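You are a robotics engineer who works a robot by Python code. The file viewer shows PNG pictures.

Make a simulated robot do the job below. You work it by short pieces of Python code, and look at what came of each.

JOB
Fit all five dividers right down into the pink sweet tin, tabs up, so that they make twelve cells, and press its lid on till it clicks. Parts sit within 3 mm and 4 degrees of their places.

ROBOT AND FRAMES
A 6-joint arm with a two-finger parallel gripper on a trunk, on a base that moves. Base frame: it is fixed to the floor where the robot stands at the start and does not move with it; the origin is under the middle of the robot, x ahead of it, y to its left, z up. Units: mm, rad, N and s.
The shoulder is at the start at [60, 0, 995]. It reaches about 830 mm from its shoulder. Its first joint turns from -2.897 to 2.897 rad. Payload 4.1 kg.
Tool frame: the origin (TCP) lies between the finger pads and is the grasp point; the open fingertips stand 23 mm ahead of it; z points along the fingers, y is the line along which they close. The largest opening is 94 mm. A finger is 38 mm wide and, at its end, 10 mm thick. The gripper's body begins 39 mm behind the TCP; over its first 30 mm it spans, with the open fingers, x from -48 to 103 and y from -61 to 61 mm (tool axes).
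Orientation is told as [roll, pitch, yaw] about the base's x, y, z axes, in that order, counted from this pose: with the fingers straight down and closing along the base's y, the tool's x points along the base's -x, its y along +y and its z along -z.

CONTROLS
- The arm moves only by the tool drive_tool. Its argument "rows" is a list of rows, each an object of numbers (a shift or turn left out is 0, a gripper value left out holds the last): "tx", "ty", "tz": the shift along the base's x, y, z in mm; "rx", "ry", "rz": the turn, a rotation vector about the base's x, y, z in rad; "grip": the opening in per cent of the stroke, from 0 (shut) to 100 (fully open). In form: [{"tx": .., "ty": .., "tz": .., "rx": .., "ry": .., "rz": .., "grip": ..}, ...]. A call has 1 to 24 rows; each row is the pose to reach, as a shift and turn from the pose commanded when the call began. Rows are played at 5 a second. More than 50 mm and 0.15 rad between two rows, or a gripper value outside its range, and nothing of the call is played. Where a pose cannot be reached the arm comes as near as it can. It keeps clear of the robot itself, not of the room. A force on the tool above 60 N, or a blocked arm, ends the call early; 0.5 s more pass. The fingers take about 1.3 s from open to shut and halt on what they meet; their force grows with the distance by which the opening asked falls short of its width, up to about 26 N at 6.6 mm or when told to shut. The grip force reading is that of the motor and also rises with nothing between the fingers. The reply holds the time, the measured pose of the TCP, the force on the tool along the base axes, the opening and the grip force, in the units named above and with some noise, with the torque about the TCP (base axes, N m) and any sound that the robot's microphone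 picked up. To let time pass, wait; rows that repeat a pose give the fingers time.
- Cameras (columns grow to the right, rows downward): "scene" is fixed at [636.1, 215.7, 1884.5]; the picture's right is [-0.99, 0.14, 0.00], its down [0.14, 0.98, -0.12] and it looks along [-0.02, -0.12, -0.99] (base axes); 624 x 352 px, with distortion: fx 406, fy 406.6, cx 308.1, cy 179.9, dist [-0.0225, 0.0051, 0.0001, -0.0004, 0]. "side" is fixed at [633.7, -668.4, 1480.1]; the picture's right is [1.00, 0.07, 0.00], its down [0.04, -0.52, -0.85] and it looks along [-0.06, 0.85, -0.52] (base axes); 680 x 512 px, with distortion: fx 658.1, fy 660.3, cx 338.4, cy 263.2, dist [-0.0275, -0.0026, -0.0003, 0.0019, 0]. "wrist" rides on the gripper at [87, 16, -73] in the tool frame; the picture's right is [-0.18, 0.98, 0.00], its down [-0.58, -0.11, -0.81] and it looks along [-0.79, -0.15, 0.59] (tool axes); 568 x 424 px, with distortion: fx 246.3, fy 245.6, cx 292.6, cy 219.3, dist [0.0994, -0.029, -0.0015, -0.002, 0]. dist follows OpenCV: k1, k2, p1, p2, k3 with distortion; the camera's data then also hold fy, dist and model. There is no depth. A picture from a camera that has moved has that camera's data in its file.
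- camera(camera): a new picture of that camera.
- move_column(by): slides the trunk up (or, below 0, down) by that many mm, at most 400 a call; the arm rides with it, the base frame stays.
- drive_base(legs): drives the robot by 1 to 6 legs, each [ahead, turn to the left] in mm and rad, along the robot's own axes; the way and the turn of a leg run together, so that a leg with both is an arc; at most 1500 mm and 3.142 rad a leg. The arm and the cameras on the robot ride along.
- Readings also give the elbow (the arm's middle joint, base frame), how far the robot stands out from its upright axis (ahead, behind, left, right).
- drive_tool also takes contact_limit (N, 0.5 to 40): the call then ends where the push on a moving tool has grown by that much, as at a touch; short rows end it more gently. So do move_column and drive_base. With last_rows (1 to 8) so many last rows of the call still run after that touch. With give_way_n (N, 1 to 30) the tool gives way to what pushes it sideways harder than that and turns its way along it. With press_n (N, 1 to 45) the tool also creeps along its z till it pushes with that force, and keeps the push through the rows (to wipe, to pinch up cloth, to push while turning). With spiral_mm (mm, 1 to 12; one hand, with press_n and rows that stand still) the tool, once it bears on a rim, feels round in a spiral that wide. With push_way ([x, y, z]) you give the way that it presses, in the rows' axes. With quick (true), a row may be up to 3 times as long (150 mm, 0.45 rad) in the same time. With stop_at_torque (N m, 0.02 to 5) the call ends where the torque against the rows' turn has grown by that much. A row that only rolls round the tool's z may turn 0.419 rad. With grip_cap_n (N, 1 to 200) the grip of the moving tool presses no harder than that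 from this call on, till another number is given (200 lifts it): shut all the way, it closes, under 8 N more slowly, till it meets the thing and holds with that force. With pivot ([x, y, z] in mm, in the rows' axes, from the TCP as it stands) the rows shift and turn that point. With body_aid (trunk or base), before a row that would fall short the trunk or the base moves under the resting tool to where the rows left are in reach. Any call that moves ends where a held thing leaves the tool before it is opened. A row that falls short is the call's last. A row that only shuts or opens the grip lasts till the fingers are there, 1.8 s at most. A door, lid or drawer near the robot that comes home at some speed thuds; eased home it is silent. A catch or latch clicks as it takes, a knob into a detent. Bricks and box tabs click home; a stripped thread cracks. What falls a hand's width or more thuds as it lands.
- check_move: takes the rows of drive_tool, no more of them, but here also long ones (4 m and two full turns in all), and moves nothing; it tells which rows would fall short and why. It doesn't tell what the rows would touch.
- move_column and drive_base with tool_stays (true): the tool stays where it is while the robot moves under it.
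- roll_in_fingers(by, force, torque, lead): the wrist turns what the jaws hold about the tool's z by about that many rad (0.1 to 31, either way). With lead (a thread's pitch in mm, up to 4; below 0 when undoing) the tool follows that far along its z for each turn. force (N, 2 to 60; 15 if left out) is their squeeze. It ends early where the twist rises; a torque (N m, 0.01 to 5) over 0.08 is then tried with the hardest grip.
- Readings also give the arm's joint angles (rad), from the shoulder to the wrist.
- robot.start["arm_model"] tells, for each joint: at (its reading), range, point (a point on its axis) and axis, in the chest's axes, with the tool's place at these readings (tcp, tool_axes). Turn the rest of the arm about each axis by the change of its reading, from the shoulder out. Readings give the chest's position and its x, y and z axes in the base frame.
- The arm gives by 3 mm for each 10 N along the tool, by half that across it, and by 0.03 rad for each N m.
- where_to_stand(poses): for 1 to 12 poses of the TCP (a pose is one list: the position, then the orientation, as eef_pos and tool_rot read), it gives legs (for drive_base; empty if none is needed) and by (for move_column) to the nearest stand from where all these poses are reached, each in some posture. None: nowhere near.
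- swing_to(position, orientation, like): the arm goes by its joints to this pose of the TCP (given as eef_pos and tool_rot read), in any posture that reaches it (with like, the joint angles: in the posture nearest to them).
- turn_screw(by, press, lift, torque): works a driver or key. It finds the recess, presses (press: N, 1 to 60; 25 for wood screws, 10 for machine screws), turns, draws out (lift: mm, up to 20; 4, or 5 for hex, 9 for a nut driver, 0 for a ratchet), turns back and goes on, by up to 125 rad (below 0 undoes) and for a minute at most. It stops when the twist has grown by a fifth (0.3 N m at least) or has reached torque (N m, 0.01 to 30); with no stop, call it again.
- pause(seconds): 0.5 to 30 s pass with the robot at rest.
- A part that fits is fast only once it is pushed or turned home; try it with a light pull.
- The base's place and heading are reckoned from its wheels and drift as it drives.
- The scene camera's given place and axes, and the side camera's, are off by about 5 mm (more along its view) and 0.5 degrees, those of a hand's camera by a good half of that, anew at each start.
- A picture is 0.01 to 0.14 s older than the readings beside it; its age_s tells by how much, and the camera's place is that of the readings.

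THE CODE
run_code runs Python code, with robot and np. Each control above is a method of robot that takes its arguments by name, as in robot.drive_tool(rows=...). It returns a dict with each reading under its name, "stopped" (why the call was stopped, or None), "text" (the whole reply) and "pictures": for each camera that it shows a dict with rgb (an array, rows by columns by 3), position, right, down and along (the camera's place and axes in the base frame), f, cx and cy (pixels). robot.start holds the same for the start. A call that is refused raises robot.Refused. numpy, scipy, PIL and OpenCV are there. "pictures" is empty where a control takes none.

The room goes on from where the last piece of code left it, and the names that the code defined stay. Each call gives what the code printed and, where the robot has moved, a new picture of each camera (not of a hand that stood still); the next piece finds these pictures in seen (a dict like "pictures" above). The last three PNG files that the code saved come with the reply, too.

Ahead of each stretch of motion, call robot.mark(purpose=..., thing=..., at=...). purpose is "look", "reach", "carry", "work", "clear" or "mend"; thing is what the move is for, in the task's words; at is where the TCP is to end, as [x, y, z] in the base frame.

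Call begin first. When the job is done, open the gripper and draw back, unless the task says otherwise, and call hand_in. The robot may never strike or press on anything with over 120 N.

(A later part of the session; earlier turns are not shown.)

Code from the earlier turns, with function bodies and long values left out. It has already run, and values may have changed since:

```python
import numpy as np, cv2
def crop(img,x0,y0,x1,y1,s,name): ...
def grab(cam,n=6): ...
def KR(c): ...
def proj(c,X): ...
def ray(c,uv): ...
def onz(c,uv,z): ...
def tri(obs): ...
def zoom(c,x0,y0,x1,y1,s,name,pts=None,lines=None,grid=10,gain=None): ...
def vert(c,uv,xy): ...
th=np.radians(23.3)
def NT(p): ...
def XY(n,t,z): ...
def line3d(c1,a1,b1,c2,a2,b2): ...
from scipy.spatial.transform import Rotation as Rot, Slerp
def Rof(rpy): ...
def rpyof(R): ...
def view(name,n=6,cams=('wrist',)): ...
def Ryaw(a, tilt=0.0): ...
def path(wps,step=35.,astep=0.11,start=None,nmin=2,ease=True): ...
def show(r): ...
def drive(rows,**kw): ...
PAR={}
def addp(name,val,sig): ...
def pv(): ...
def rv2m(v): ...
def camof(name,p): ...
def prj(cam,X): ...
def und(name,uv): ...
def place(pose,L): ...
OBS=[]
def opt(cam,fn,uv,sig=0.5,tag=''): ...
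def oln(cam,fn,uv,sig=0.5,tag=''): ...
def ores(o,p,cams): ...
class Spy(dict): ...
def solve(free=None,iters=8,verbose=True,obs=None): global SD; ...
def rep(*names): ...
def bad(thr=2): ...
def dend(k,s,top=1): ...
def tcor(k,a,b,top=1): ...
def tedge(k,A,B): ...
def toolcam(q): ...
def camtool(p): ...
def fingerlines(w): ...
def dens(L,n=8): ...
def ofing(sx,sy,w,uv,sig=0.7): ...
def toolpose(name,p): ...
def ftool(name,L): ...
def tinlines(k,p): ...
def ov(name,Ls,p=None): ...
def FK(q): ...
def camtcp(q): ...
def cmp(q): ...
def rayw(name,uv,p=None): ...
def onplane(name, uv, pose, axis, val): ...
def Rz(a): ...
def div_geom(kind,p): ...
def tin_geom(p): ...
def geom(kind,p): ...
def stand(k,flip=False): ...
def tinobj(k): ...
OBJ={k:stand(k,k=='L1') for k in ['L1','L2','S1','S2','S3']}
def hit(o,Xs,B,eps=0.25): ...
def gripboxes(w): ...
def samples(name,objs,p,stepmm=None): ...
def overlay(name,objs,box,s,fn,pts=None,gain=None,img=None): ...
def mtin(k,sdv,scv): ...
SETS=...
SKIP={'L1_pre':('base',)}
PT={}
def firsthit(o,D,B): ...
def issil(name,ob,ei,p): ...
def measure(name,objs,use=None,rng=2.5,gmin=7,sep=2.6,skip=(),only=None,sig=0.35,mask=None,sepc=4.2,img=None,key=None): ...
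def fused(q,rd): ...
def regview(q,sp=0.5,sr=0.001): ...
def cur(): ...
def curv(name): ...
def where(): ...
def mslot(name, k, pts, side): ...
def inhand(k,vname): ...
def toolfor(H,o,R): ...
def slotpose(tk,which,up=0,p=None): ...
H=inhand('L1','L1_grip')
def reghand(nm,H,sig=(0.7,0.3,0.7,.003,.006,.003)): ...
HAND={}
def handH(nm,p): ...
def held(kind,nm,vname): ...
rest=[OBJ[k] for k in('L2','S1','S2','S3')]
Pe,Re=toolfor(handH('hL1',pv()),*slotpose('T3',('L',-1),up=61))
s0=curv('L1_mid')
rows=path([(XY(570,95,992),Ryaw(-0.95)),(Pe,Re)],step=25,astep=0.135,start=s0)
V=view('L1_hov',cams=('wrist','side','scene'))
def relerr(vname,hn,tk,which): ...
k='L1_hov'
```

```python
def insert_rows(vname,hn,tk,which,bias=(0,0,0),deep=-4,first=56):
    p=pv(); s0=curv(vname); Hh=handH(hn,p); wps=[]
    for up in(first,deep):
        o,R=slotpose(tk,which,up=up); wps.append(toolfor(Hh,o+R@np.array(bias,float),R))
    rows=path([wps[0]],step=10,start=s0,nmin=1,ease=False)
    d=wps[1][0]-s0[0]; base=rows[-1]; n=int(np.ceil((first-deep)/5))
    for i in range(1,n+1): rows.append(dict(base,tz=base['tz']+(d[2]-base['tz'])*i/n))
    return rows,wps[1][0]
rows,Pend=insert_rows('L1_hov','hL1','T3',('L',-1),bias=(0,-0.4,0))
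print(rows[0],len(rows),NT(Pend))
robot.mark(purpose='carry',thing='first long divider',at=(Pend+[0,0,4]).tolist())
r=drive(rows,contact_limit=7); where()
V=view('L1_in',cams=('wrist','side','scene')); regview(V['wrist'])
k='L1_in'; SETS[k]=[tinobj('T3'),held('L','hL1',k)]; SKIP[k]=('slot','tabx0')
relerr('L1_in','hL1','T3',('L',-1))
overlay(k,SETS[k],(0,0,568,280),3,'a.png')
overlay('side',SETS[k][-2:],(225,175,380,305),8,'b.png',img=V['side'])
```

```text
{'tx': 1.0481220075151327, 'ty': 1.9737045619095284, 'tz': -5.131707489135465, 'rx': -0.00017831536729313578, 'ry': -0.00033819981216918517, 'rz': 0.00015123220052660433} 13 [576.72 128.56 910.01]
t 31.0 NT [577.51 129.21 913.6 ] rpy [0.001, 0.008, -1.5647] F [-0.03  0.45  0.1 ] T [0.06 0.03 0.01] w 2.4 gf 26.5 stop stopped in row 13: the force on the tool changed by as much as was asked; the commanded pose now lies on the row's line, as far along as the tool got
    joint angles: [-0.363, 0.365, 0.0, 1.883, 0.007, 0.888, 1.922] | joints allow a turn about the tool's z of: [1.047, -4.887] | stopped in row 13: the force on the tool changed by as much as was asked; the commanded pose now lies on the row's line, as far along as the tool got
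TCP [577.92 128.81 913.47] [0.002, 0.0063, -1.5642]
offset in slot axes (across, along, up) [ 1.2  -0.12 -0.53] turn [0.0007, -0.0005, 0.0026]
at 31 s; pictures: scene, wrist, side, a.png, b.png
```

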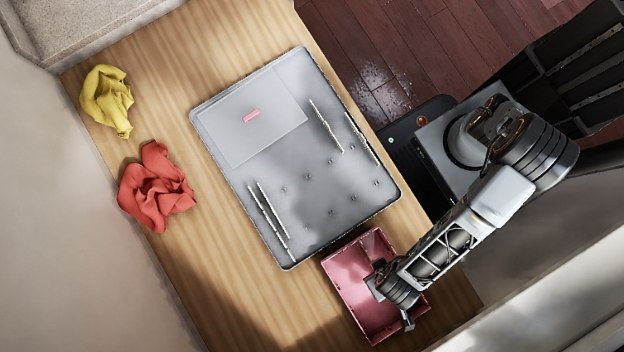

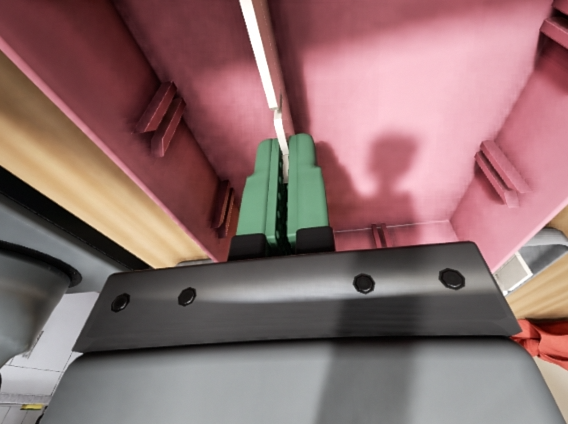

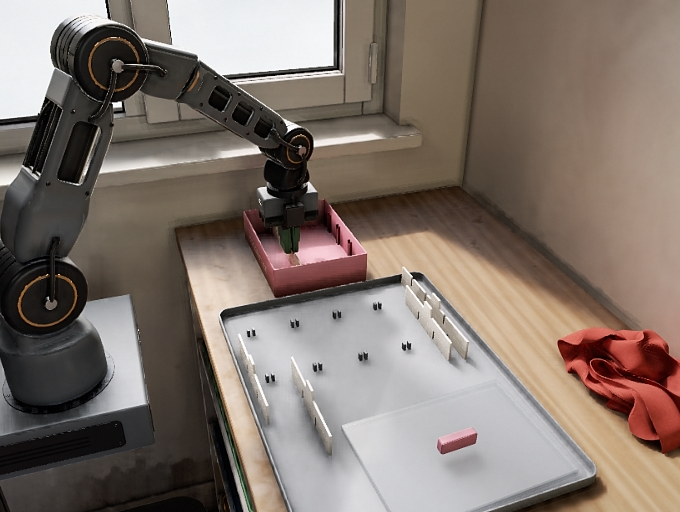

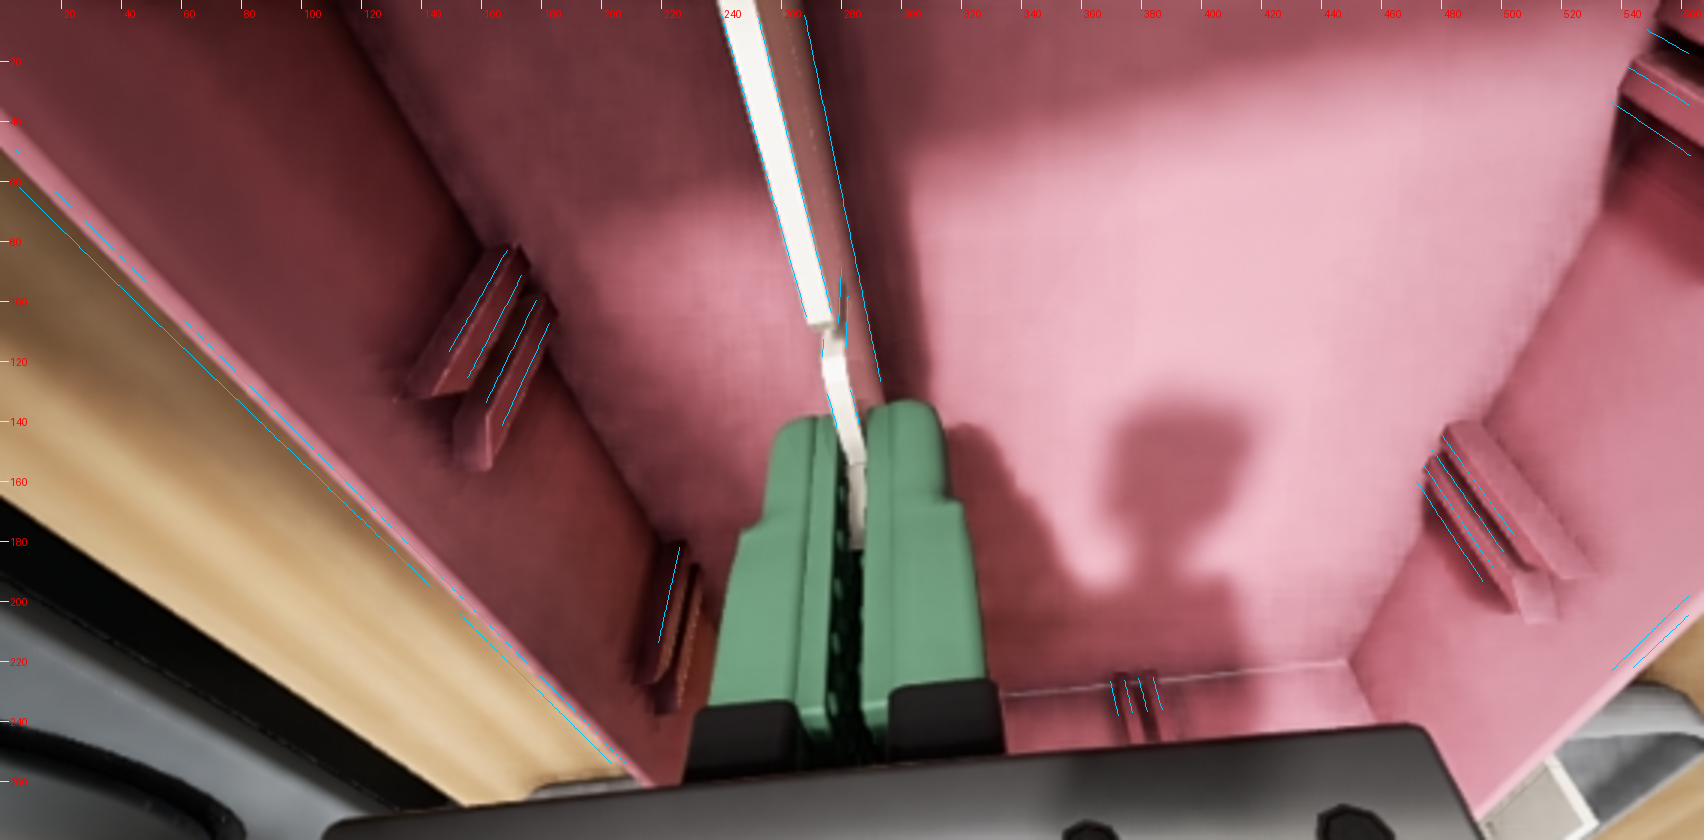

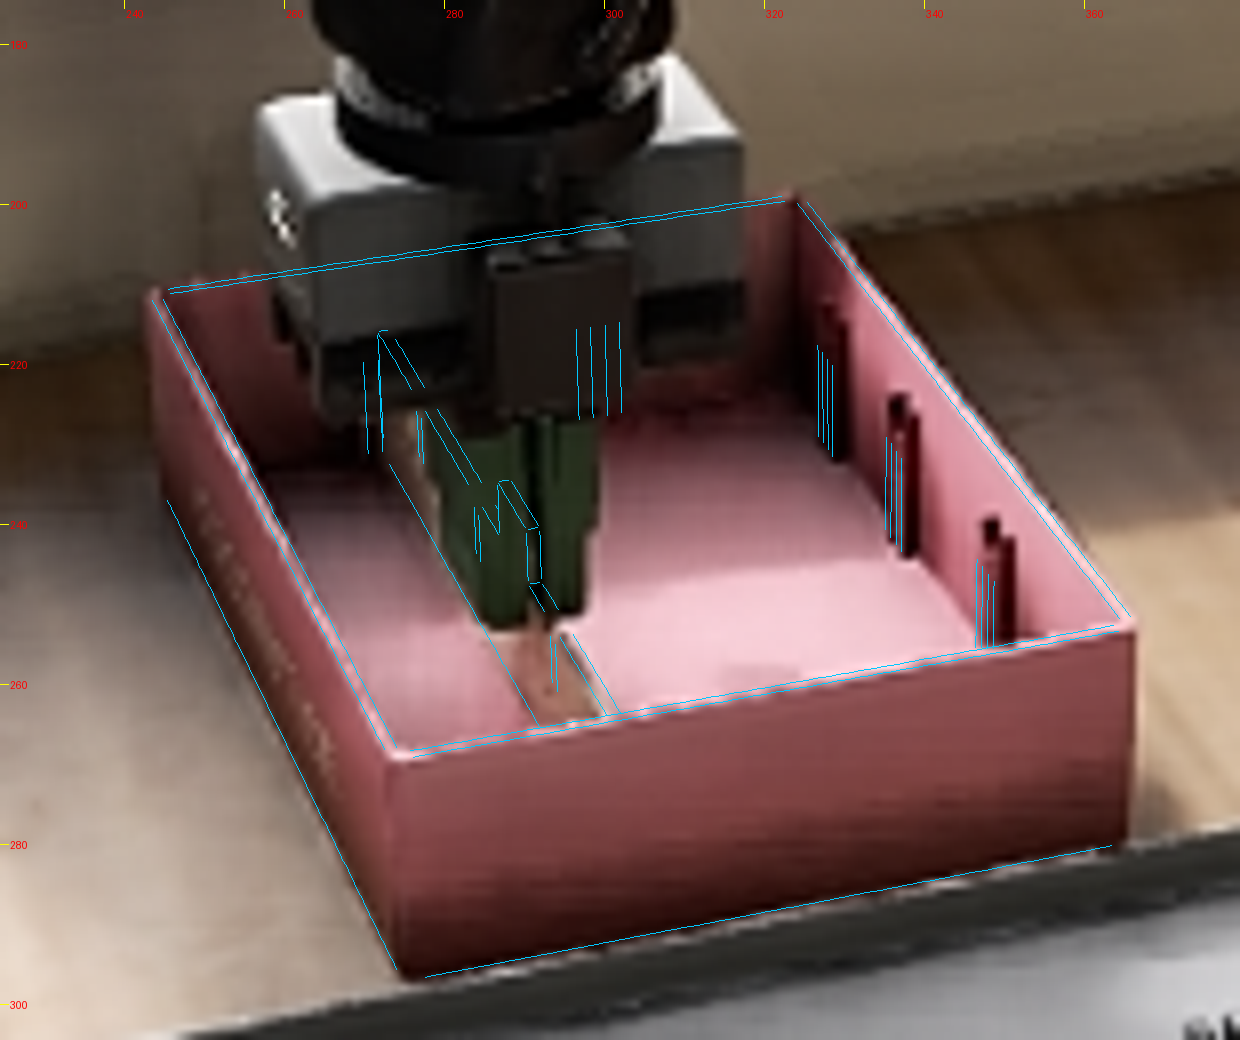

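```python
p=pv(); p0,Rc=cur()
robot.mark(purpose='clear',thing='first long divider',at=(p0+[0,0,50]).tolist())
r=drive([{'grip':9.6}])
z0=p['ztab'][0]+p['dz'][0]
g=place(p['L2'],[0,p['sl'][4],z0+53.5])[0]; RL2=Ryaw(-np.pi/2+p['L2'][2]); print(g)
robot.mark(purpose='reach',thing='second long divider',at=XY(*g).tolist())
rows=path([(p0+[0,0,25],Rc),(p0+[0,0,50],Rc),(XY(610,80,982),Rc),(XY(725,-100,975),RL2),(XY(g[0],g[1],952),RL2)],step=30)
print(len(rows),robot.check_move(rows=rows)['text'])
r=drive(rows); where()
V=view('L2_pre',cams=('wrist','side','scene')); regview(V['wrist'])
k='L2_pre'; SETS[k]=rest; SKIP[k]=('slot','tabx0')
overlay(k,SETS[k],(0,0,568,280),3,'a.png')
def placed(tk,which): return (which[0],lambda p:slotpose(tk,which,p=p),tk+str(which[:2]))
overlay('side',[tinobj('T3'),placed('T3',('L',-1))],(225,175,380,305),8,'b.png',img=V['side'])
overlay('scene',[tinobj('T3'),placed('T3',('L',-1))],(310,215,445,352),8,'c.png',img=V['scene'])
```

```text
t 31.8 NT [577.78 129.09 913.5 ] rpy [0.001, 0.004, -1.5657] F [-0.42 -0.47 -0.5 ] T [ 0.03  0.01 -0.01] w 8.9 gf 0.1 stop None
    mean force: [-0.19, 0.04, 0.11] | joint angles: [-0.363, 0.367, 0.0, 1.883, 0.007, 0.888, 1.922] | joints allow a turn about the tool's z of: [1.047, -4.887]
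[ 740.1  -125.82  917.71]
15 every row is in reach
t 35.2 NT [ 740.46 -125.96  951.4 ] rpy [0.002, -0.004, -1.5667] F [-0.41  0.07  0.5 ] T [-0.03  0.01  0.01] w 8.9 gf 0.1 stop None
    joint angles: [0.175, 0.766, 0.0, 1.11, -0.003, 1.264, 1.389] | joints allow a turn about the tool's z of: [1.571, -4.363]
TCP [ 740.42 -125.84  951.64] [0.0012, -0.0038, -1.5653]
at 35 s; pictures: scene, wrist, side, a.png, b.png, c.png
```

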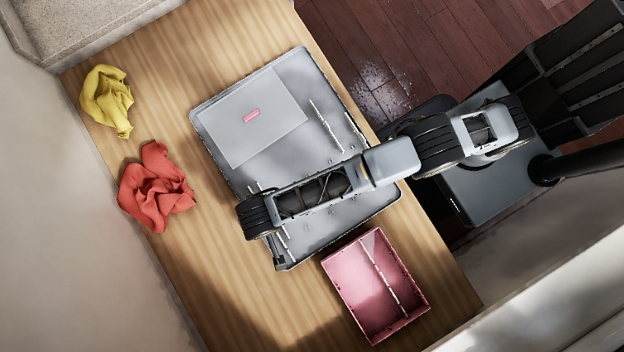

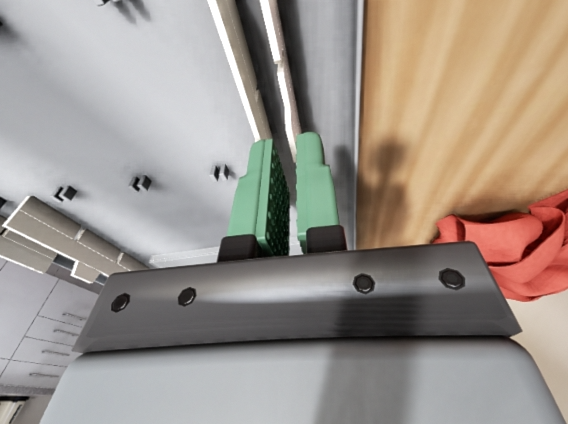

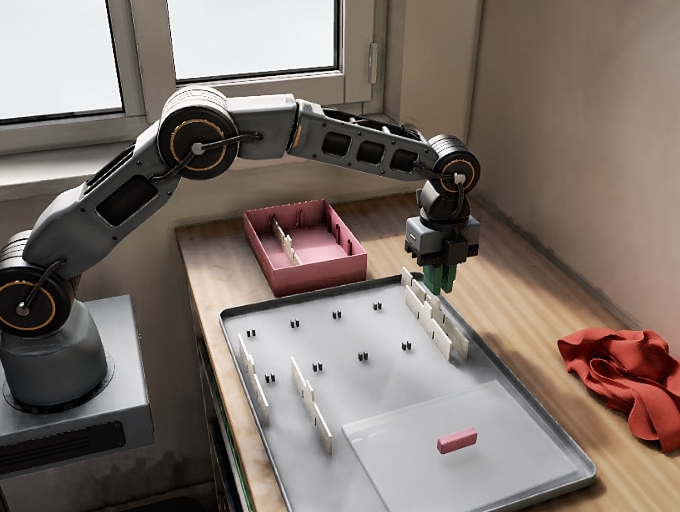

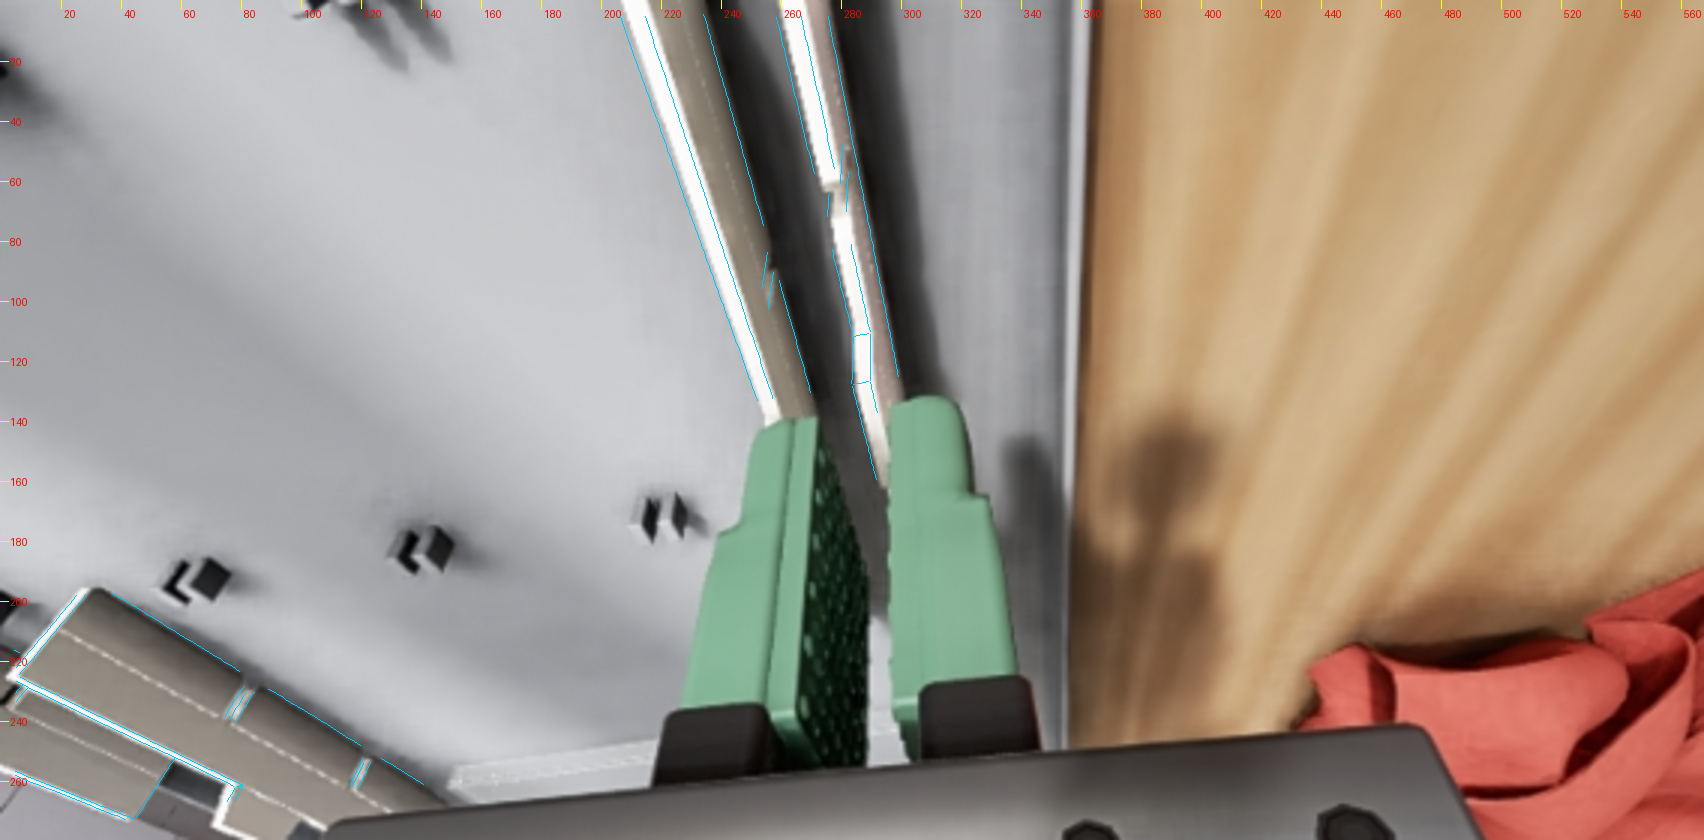

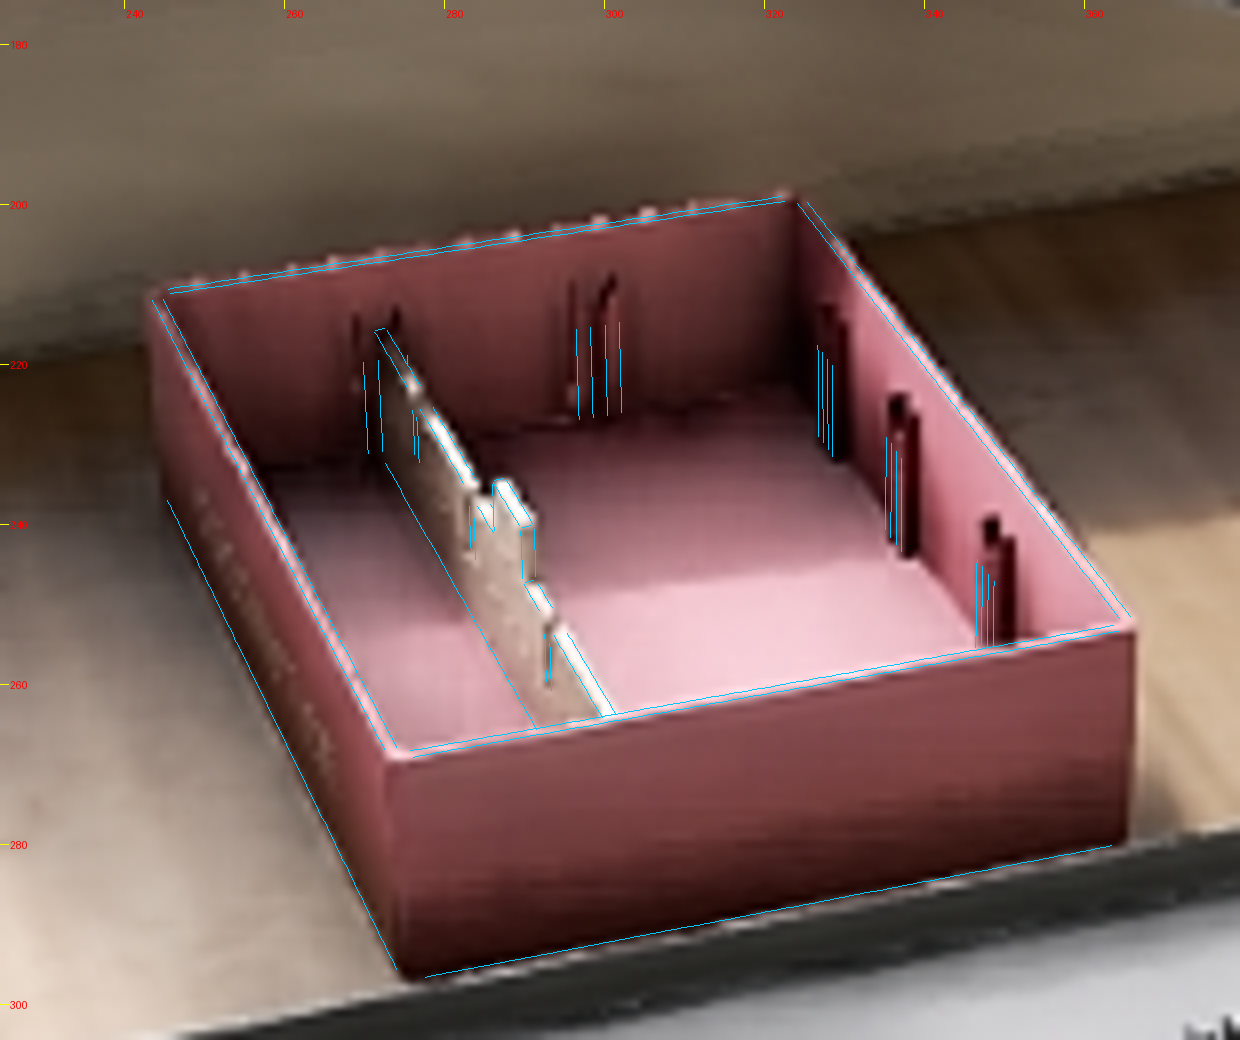

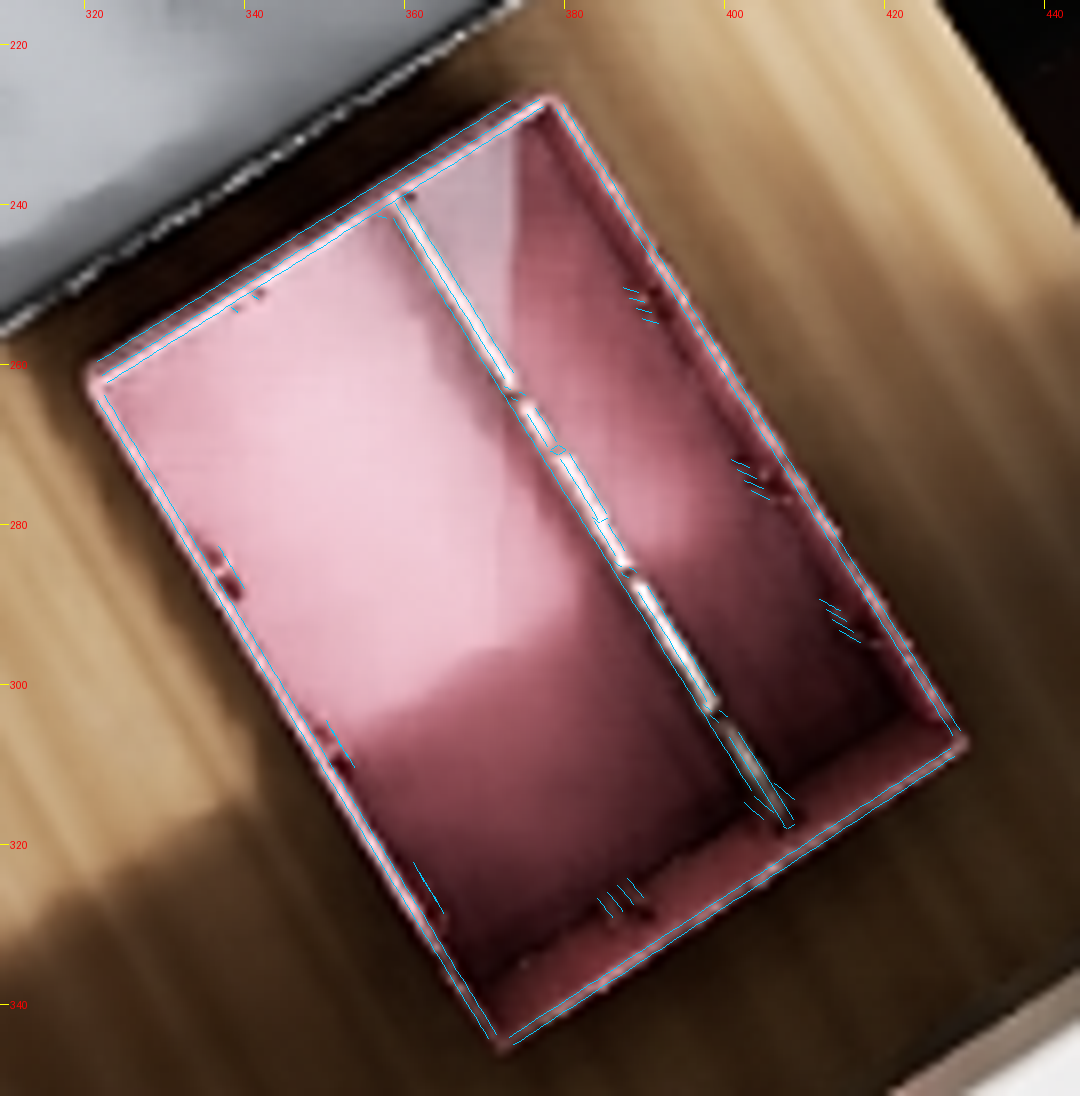

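```python
def fit(k,objs,rngs=(3,2.2,2),use=None,free=None):
    SETS[k]=objs; SKIP.setdefault(k,('slot','tabx0'))
    for rng in rngs: PT[k]=measure(k,objs,rng=rng,skip=SKIP[k],use=use); solve(free=free,verbose=rng==rngs[-1])
    print(k,len(PT[k]),'view corr',(PAR['v_'+k][0]-PAR['v_'+k][1]).round(4).tolist())
def newtin(k,old,sig=(1.0,1.0,.006)): addp(k,PAR[old][0].copy(),sig)
newtin('T4','T3')
fit('L1_in',[tinobj('T4'),held('L','hL1','L1_in')],rngs=(4,3,2))
relerr('L1_in','hL1','T4',('L',-1))
fit('L2_pre',rest)
rep('he','ztab','dz','sl','T3','T4','L2','S3','S2','S1'); bad(2)
overlay('L2_pre',rest,(180,0,360,200),6,'a.png',PT['L2_pre'])
p=pv(); z0=p['ztab'][0]+p['dz'][0]
g=place(p['L2'],[0,p['sl'][4],z0+53.5])[0]; RL2=Ryaw(-np.pi/2+p['L2'][2]); s0=curv('L2_pre'); print(g,NT(s0[0]),rpyof(s0[1])-[0,0,th])
print('gap centre to centre at the finger edges',[ (place(p['L2'],[0,y-116-p['L2'][1]*0+116,0])[0][0]-place(p['S3'],[0,y+p['L2'][1]-p['S3'][1],0])[0][0]).round(1) for y in(-29,10)])
```

```text
rms 0.61 3333 it 6
L1_in 294 view corr [0.0213, 0.0014, -0.9082, -0.0012, 0.0023, -0.0002]
offset in slot axes (across, along, up) [ 0.81 -0.42 -0.89] turn [-0.0001, 0.0038, -0.0054]
rms 0.59 3629 it 1
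L2_pre 296 view corr [-0.6422, -0.3911, -0.1922, 0.0003, -0.0013, 0.0003]
he [0.9893, 0.8618, 5.1386, 0.0004, -0.0034, 0.0017] +- [0.1671, 0.3891, 0.3377, 0.0007, 0.001, 0.0007]
ztab [861.4304] +- [0.5804]
dz [2.9372] +- [0.3631]
sl [-40.2097, 22.0306, 71.9812, 26.8315, -9.4171] +- [0.1991, 0.2, 0.2423, 0.0913, 0.1753]
T3 [604.3337, 139.549, 0.002] +- [0.3257, 0.3773, 0.0013]
T4 [603.6136, 138.845, 0.011] +- [0.4795, 0.5088, 0.0018]
L2 [740.1629, -115.9083, 0.0131] +- [0.2781, 0.309, 0.0016]
S3 [719.305, -140.7254, -0.0146] +- [0.2723, 0.2895, 0.0019]
S2 [495.6408, -254.1233, 0.0207] +- [0.3576, 0.3638, 0.0025]
S1 [436.8035, -178.7877, 0.0136] +- [0.3215, 0.3211, 0.002]
bad start L1slot [-1.4 -0.7]
bad tin_moved L1slot [2.5 0.5]
bad tin_moved S3:tabv [0.9 0.5]
bad L1_at L1:tabv [ 0.9 -1.   0.9  0.9  0.8]
bad L1_at L1:tabx [-0.9 -0.6]
bad L1_hov S3:bot [-0.8  1.   0.6]
bad L1_hov T3:rib [0.8]
bad L1_hov T3:rib [-0.9]
bad L1_mid L2:end [ 1.5 -0.5]
bad L1_mid T3:rib [1.4]
bad L1_mid T3:rib [1.6]
bad L1_in T4:rimo [0.9 2.5 2.5]
bad L1_in T4:rib [-0.8 -0.9 -0.8]
bad L1_in T4:rib [1.2 1.1 1.5 1.6 1.6 1.5]
bad L1_in T4:rib [-1.2  0.6  0.8  1.   1. ]
bad L1_in T4:rib [1.2 1.5 1.6 1.6 1.6 1.6]
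[ 740.29 -125.32  917.87] [ 739.89 -126.22  951.41] [ 0.   -0.   -1.57]
gap centre to centre at the finger edges [np.float64(21.3), np.float64(20.2)]
at 35 s; pictures: a.png
```

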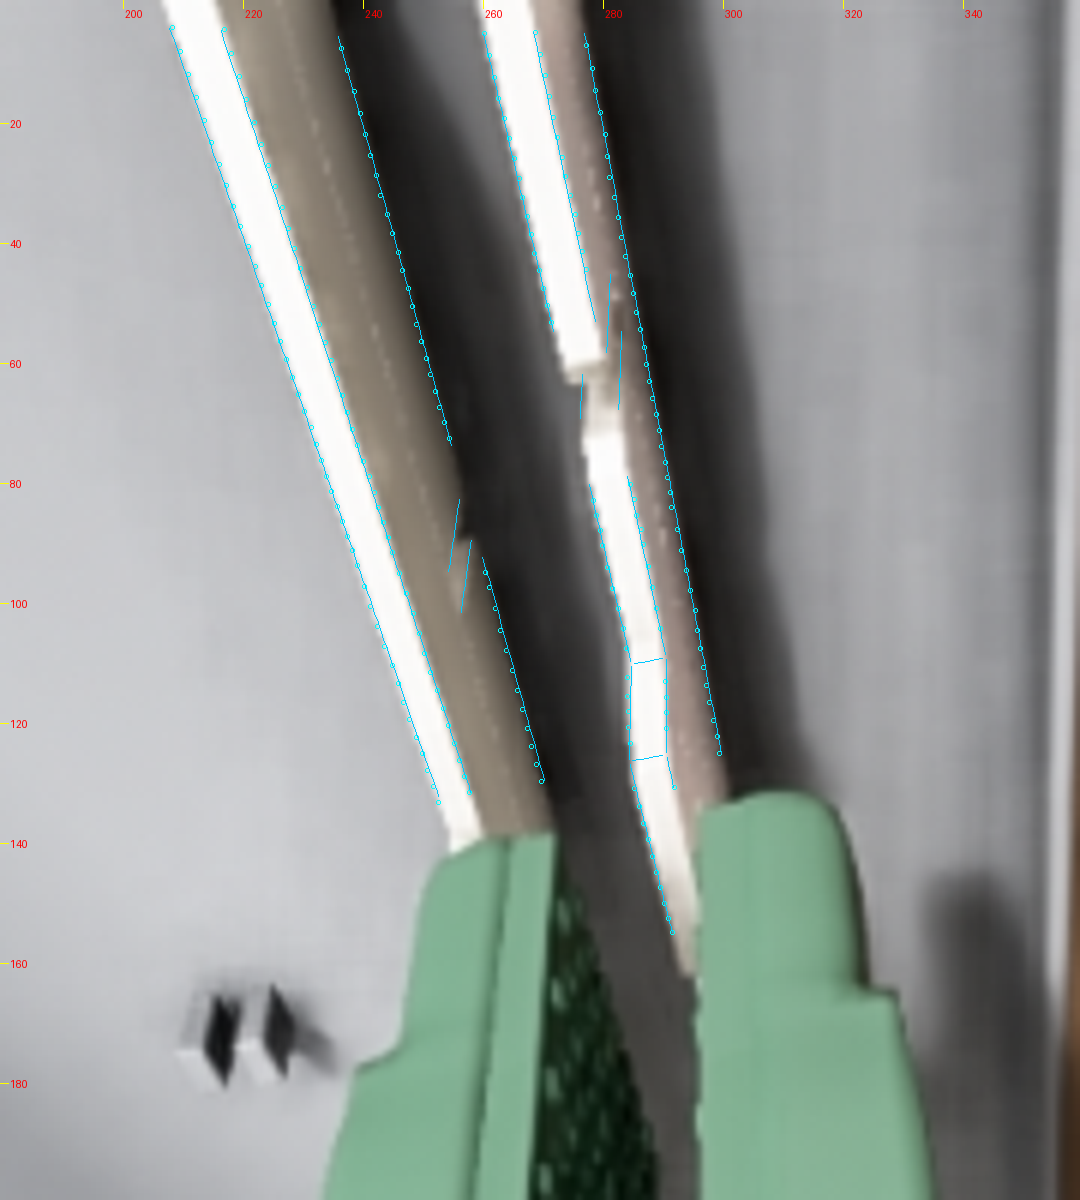

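```python
OBS[:]=[o for o in OBS if o.get('cam')!='L1_in']; SETS.pop('L1_in'); solve()
for k in('L1_hov','L1_mid','L2_pre'): PT[k]=measure(k,SETS[k],rng=2,skip=SKIP[k])
solve(); rep('ztab','dz','sl','T3','L2','S3')
p=pv(); z0=p['ztab'][0]+p['dz'][0]
g=place(p['L2'],[0,p['sl'][4],z0+53.5])[0]; RL2=Ryaw(-np.pi/2+p['L2'][2]); s0=curv('L2_pre'); print(g,NT(s0[0]),rpyof(s0[1])-[0,0,th])
robot.mark(purpose='reach',thing='second long divider',at=XY(*g).tolist())
r=drive(path([(XY(g[0],g[1],943),RL2),(XY(*g),RL2)],step=9,start=s0),contact_limit=4); where()
w=view('L2_at'); regview(w)
fit('L2_at',rest,rngs=(2.5,2))
o,R=curv('L2_at'); print(NT(o),(rpyof(R)-[0,0,th]).round(4).tolist()); rep('L2','S3')
overlay('L2_at',rest,(150,0,380,260),5,'a.png')
```

```text
rms 0.49 3335 it 4
rms 0.49 3334 it 2
ztab [862.1415] +- [0.5943]
dz [2.0967] +- [0.3749]
sl [-40.1295, 21.7313, 71.6225, 26.9246, -9.4969] +- [0.1978, 0.1987, 0.2408, 0.1068, 0.1742]
T3 [603.8042, 139.106, 0.004] +- [0.3289, 0.3792, 0.0013]
L2 [740.1307, -115.8258, 0.0121] +- [0.2787, 0.3108, 0.0017]
S3 [719.2661, -140.7197, -0.0155] +- [0.2729, 0.2911, 0.0019]
[ 740.25 -125.32  917.74] [ 739.93 -126.2   951.39] [ 0.   -0.   -1.57]
t 37.0 NT [ 740.48 -123.14  918.4 ] rpy [-0.004, 0.002, -1.5567] F [ 0.16  0.37 -0.5 ] T [-0.03 -0.02  0.  ] w 8.9 gf 0.0 stop None
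    joint angles: [0.173, 0.801, 0.0, 1.148, 0.0, 1.197, 1.381] | joints allow a turn about the tool's z of: [1.571, -4.363]
TCP [ 740.77 -123.58  918.52] [-0.0048, 0.0011, -1.5558]
rms 0.48 3634 it 4
L2_at 300 view corr [-0.5769, -0.1577, 0.0566, 0.0002, -0.0, 0.001]
[ 740.28 -123.74  918.56] [-0.0047, 0.0013, -1.5548]
L2 [740.2894, -115.7539, 0.0117] +- [0.244, 0.2786, 0.0015]
S3 [719.3675, -140.6212, -0.0168] +- [0.2411, 0.2545, 0.0017]
at 37 s; pictures: scene, wrist, side, a.png
```

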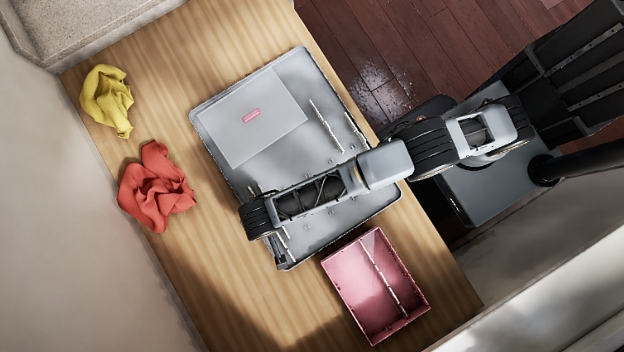

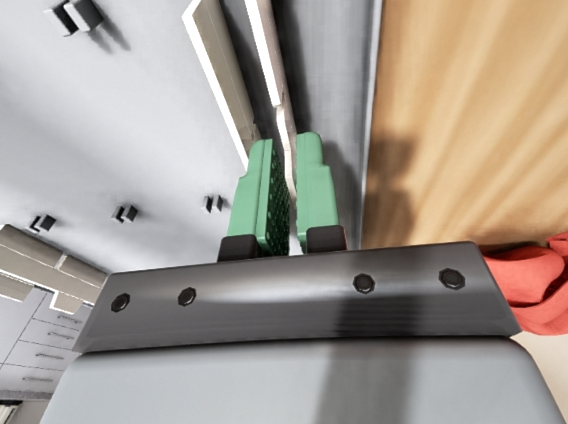

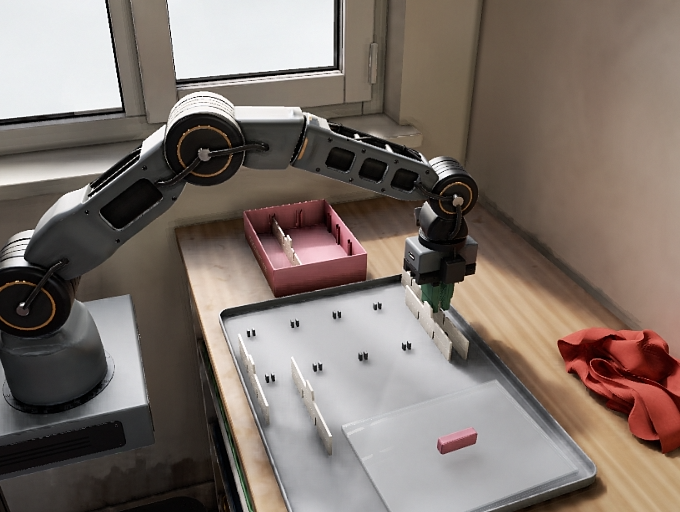

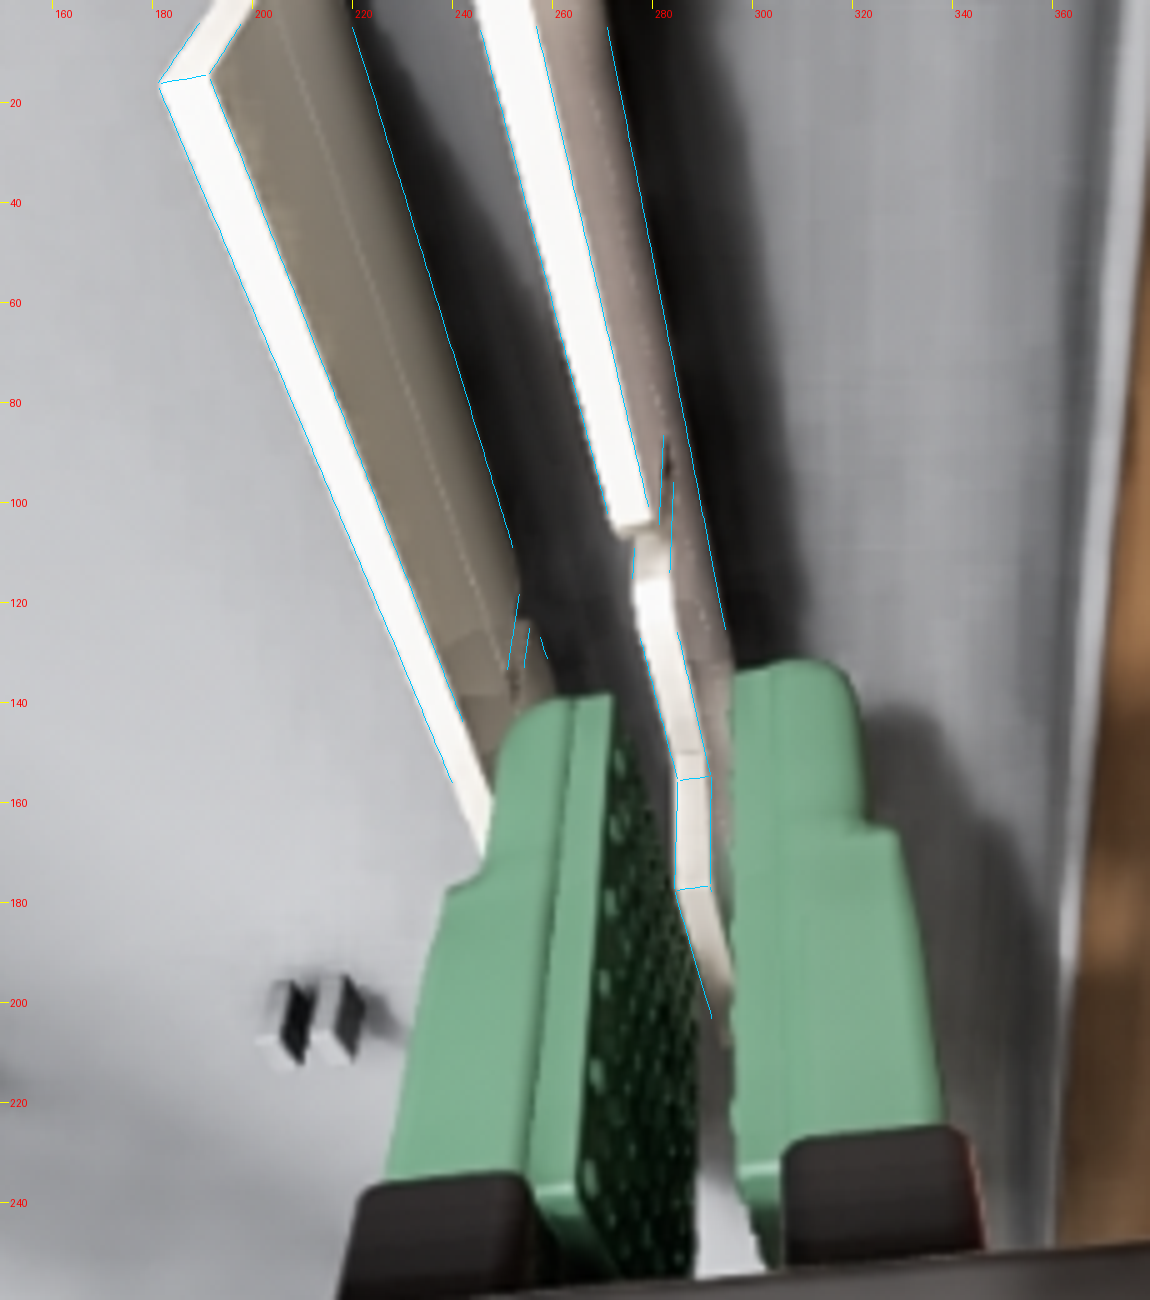

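```python
r=drive([{'grip':0}]); where()
w=view('L2_grip'); regview(w)
rest3=[OBJ[k] for k in('S1','S2','S3')]
fit('L2_grip',rest,use=['S1','S2','S3'],rngs=(2.5,2))
H=inhand('L2','L2_grip'); reghand('hL2',H,sig=(0.4,0.3,0.4,.003,.004,.003))
Pe,Re=toolfor(H,*slotpose('T3',('L',1),up=61)); s0=curv('L2_grip'); print(NT(Pe))
robot.mark(purpose='carry',thing='second long divider',at=(Pe-[0,0,61]).tolist())
rows=path([(s0[0]+[0,0,20],s0[1]),(s0[0]+[0,0,58],s0[1]),(XY(728,-85,992),Re),(XY(642,100,990),Re),(Pe,Re)],step=24,start=s0)
print(len(rows),robot.check_move(rows=rows)['text'])
if 1.5<r['gripper_width']<3.5:
    r=drive(rows); where()
    V=view('L2_hov',cams=('wrist','side','scene')); regview(V['wrist'])
    k='L2_hov'; ob=rest3+[tinobj('T3'),placed('T3',('L',-1)),held('L','hL2',k)]
    overlay(k,ob,(0,0,568,280),3,'a.png')
    overlay('side',ob[-3:],(225,175,380,305),8,'b.png',img=V['side'])
```

```text
t 37.7 NT [ 740.43 -123.01  918.3 ] rpy [-0.004, 0.0, -1.5567] F [-0.51  0.33  0.6 ] T [0.01 0.03 0.03] w 2.6 gf 26.0 stop None
    mean force: [0.13, -0.11, -0.1] | joint angles: [0.173, 0.801, 0.0, 1.148, 0.0, 1.197, 1.382] | joints allow a turn about the tool's z of: [1.571, -4.363]
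TCP [ 740.75 -123.55  918.42] [-0.0048, 0.0004, -1.5561]
rms 0.48 3801 it 2
L2_grip 167 view corr [-0.4347, -0.0817, 0.0973, 0.0003, -0.0002, 0.0006]
in hand [ 7.85  0.37 54.35] [ 0. -0. -0.] lean [0.0007, 0.0, -1.0]
[630.86 131.48 979.85]
17 every row is in reach
t 41.5 NT [629.36 131.05 979.7 ] rpy [0.003, 0.006, -1.5657] F [-1.03 -0.86 -0.6 ] T [-0.04 -0.01 -0.01] w 2.5 gf 25.9 stop None
    joint angles: [-0.328, 0.422, 0.0, 1.583, 0.005, 1.133, 1.89] | joints allow a turn about the tool's z of: [1.047, -4.887]
TCP [630.89 130.75 979.23] [0.0023, 0.0055, -1.5657]
at 41 s; pictures: scene, wrist, side, a.png, b.png
```

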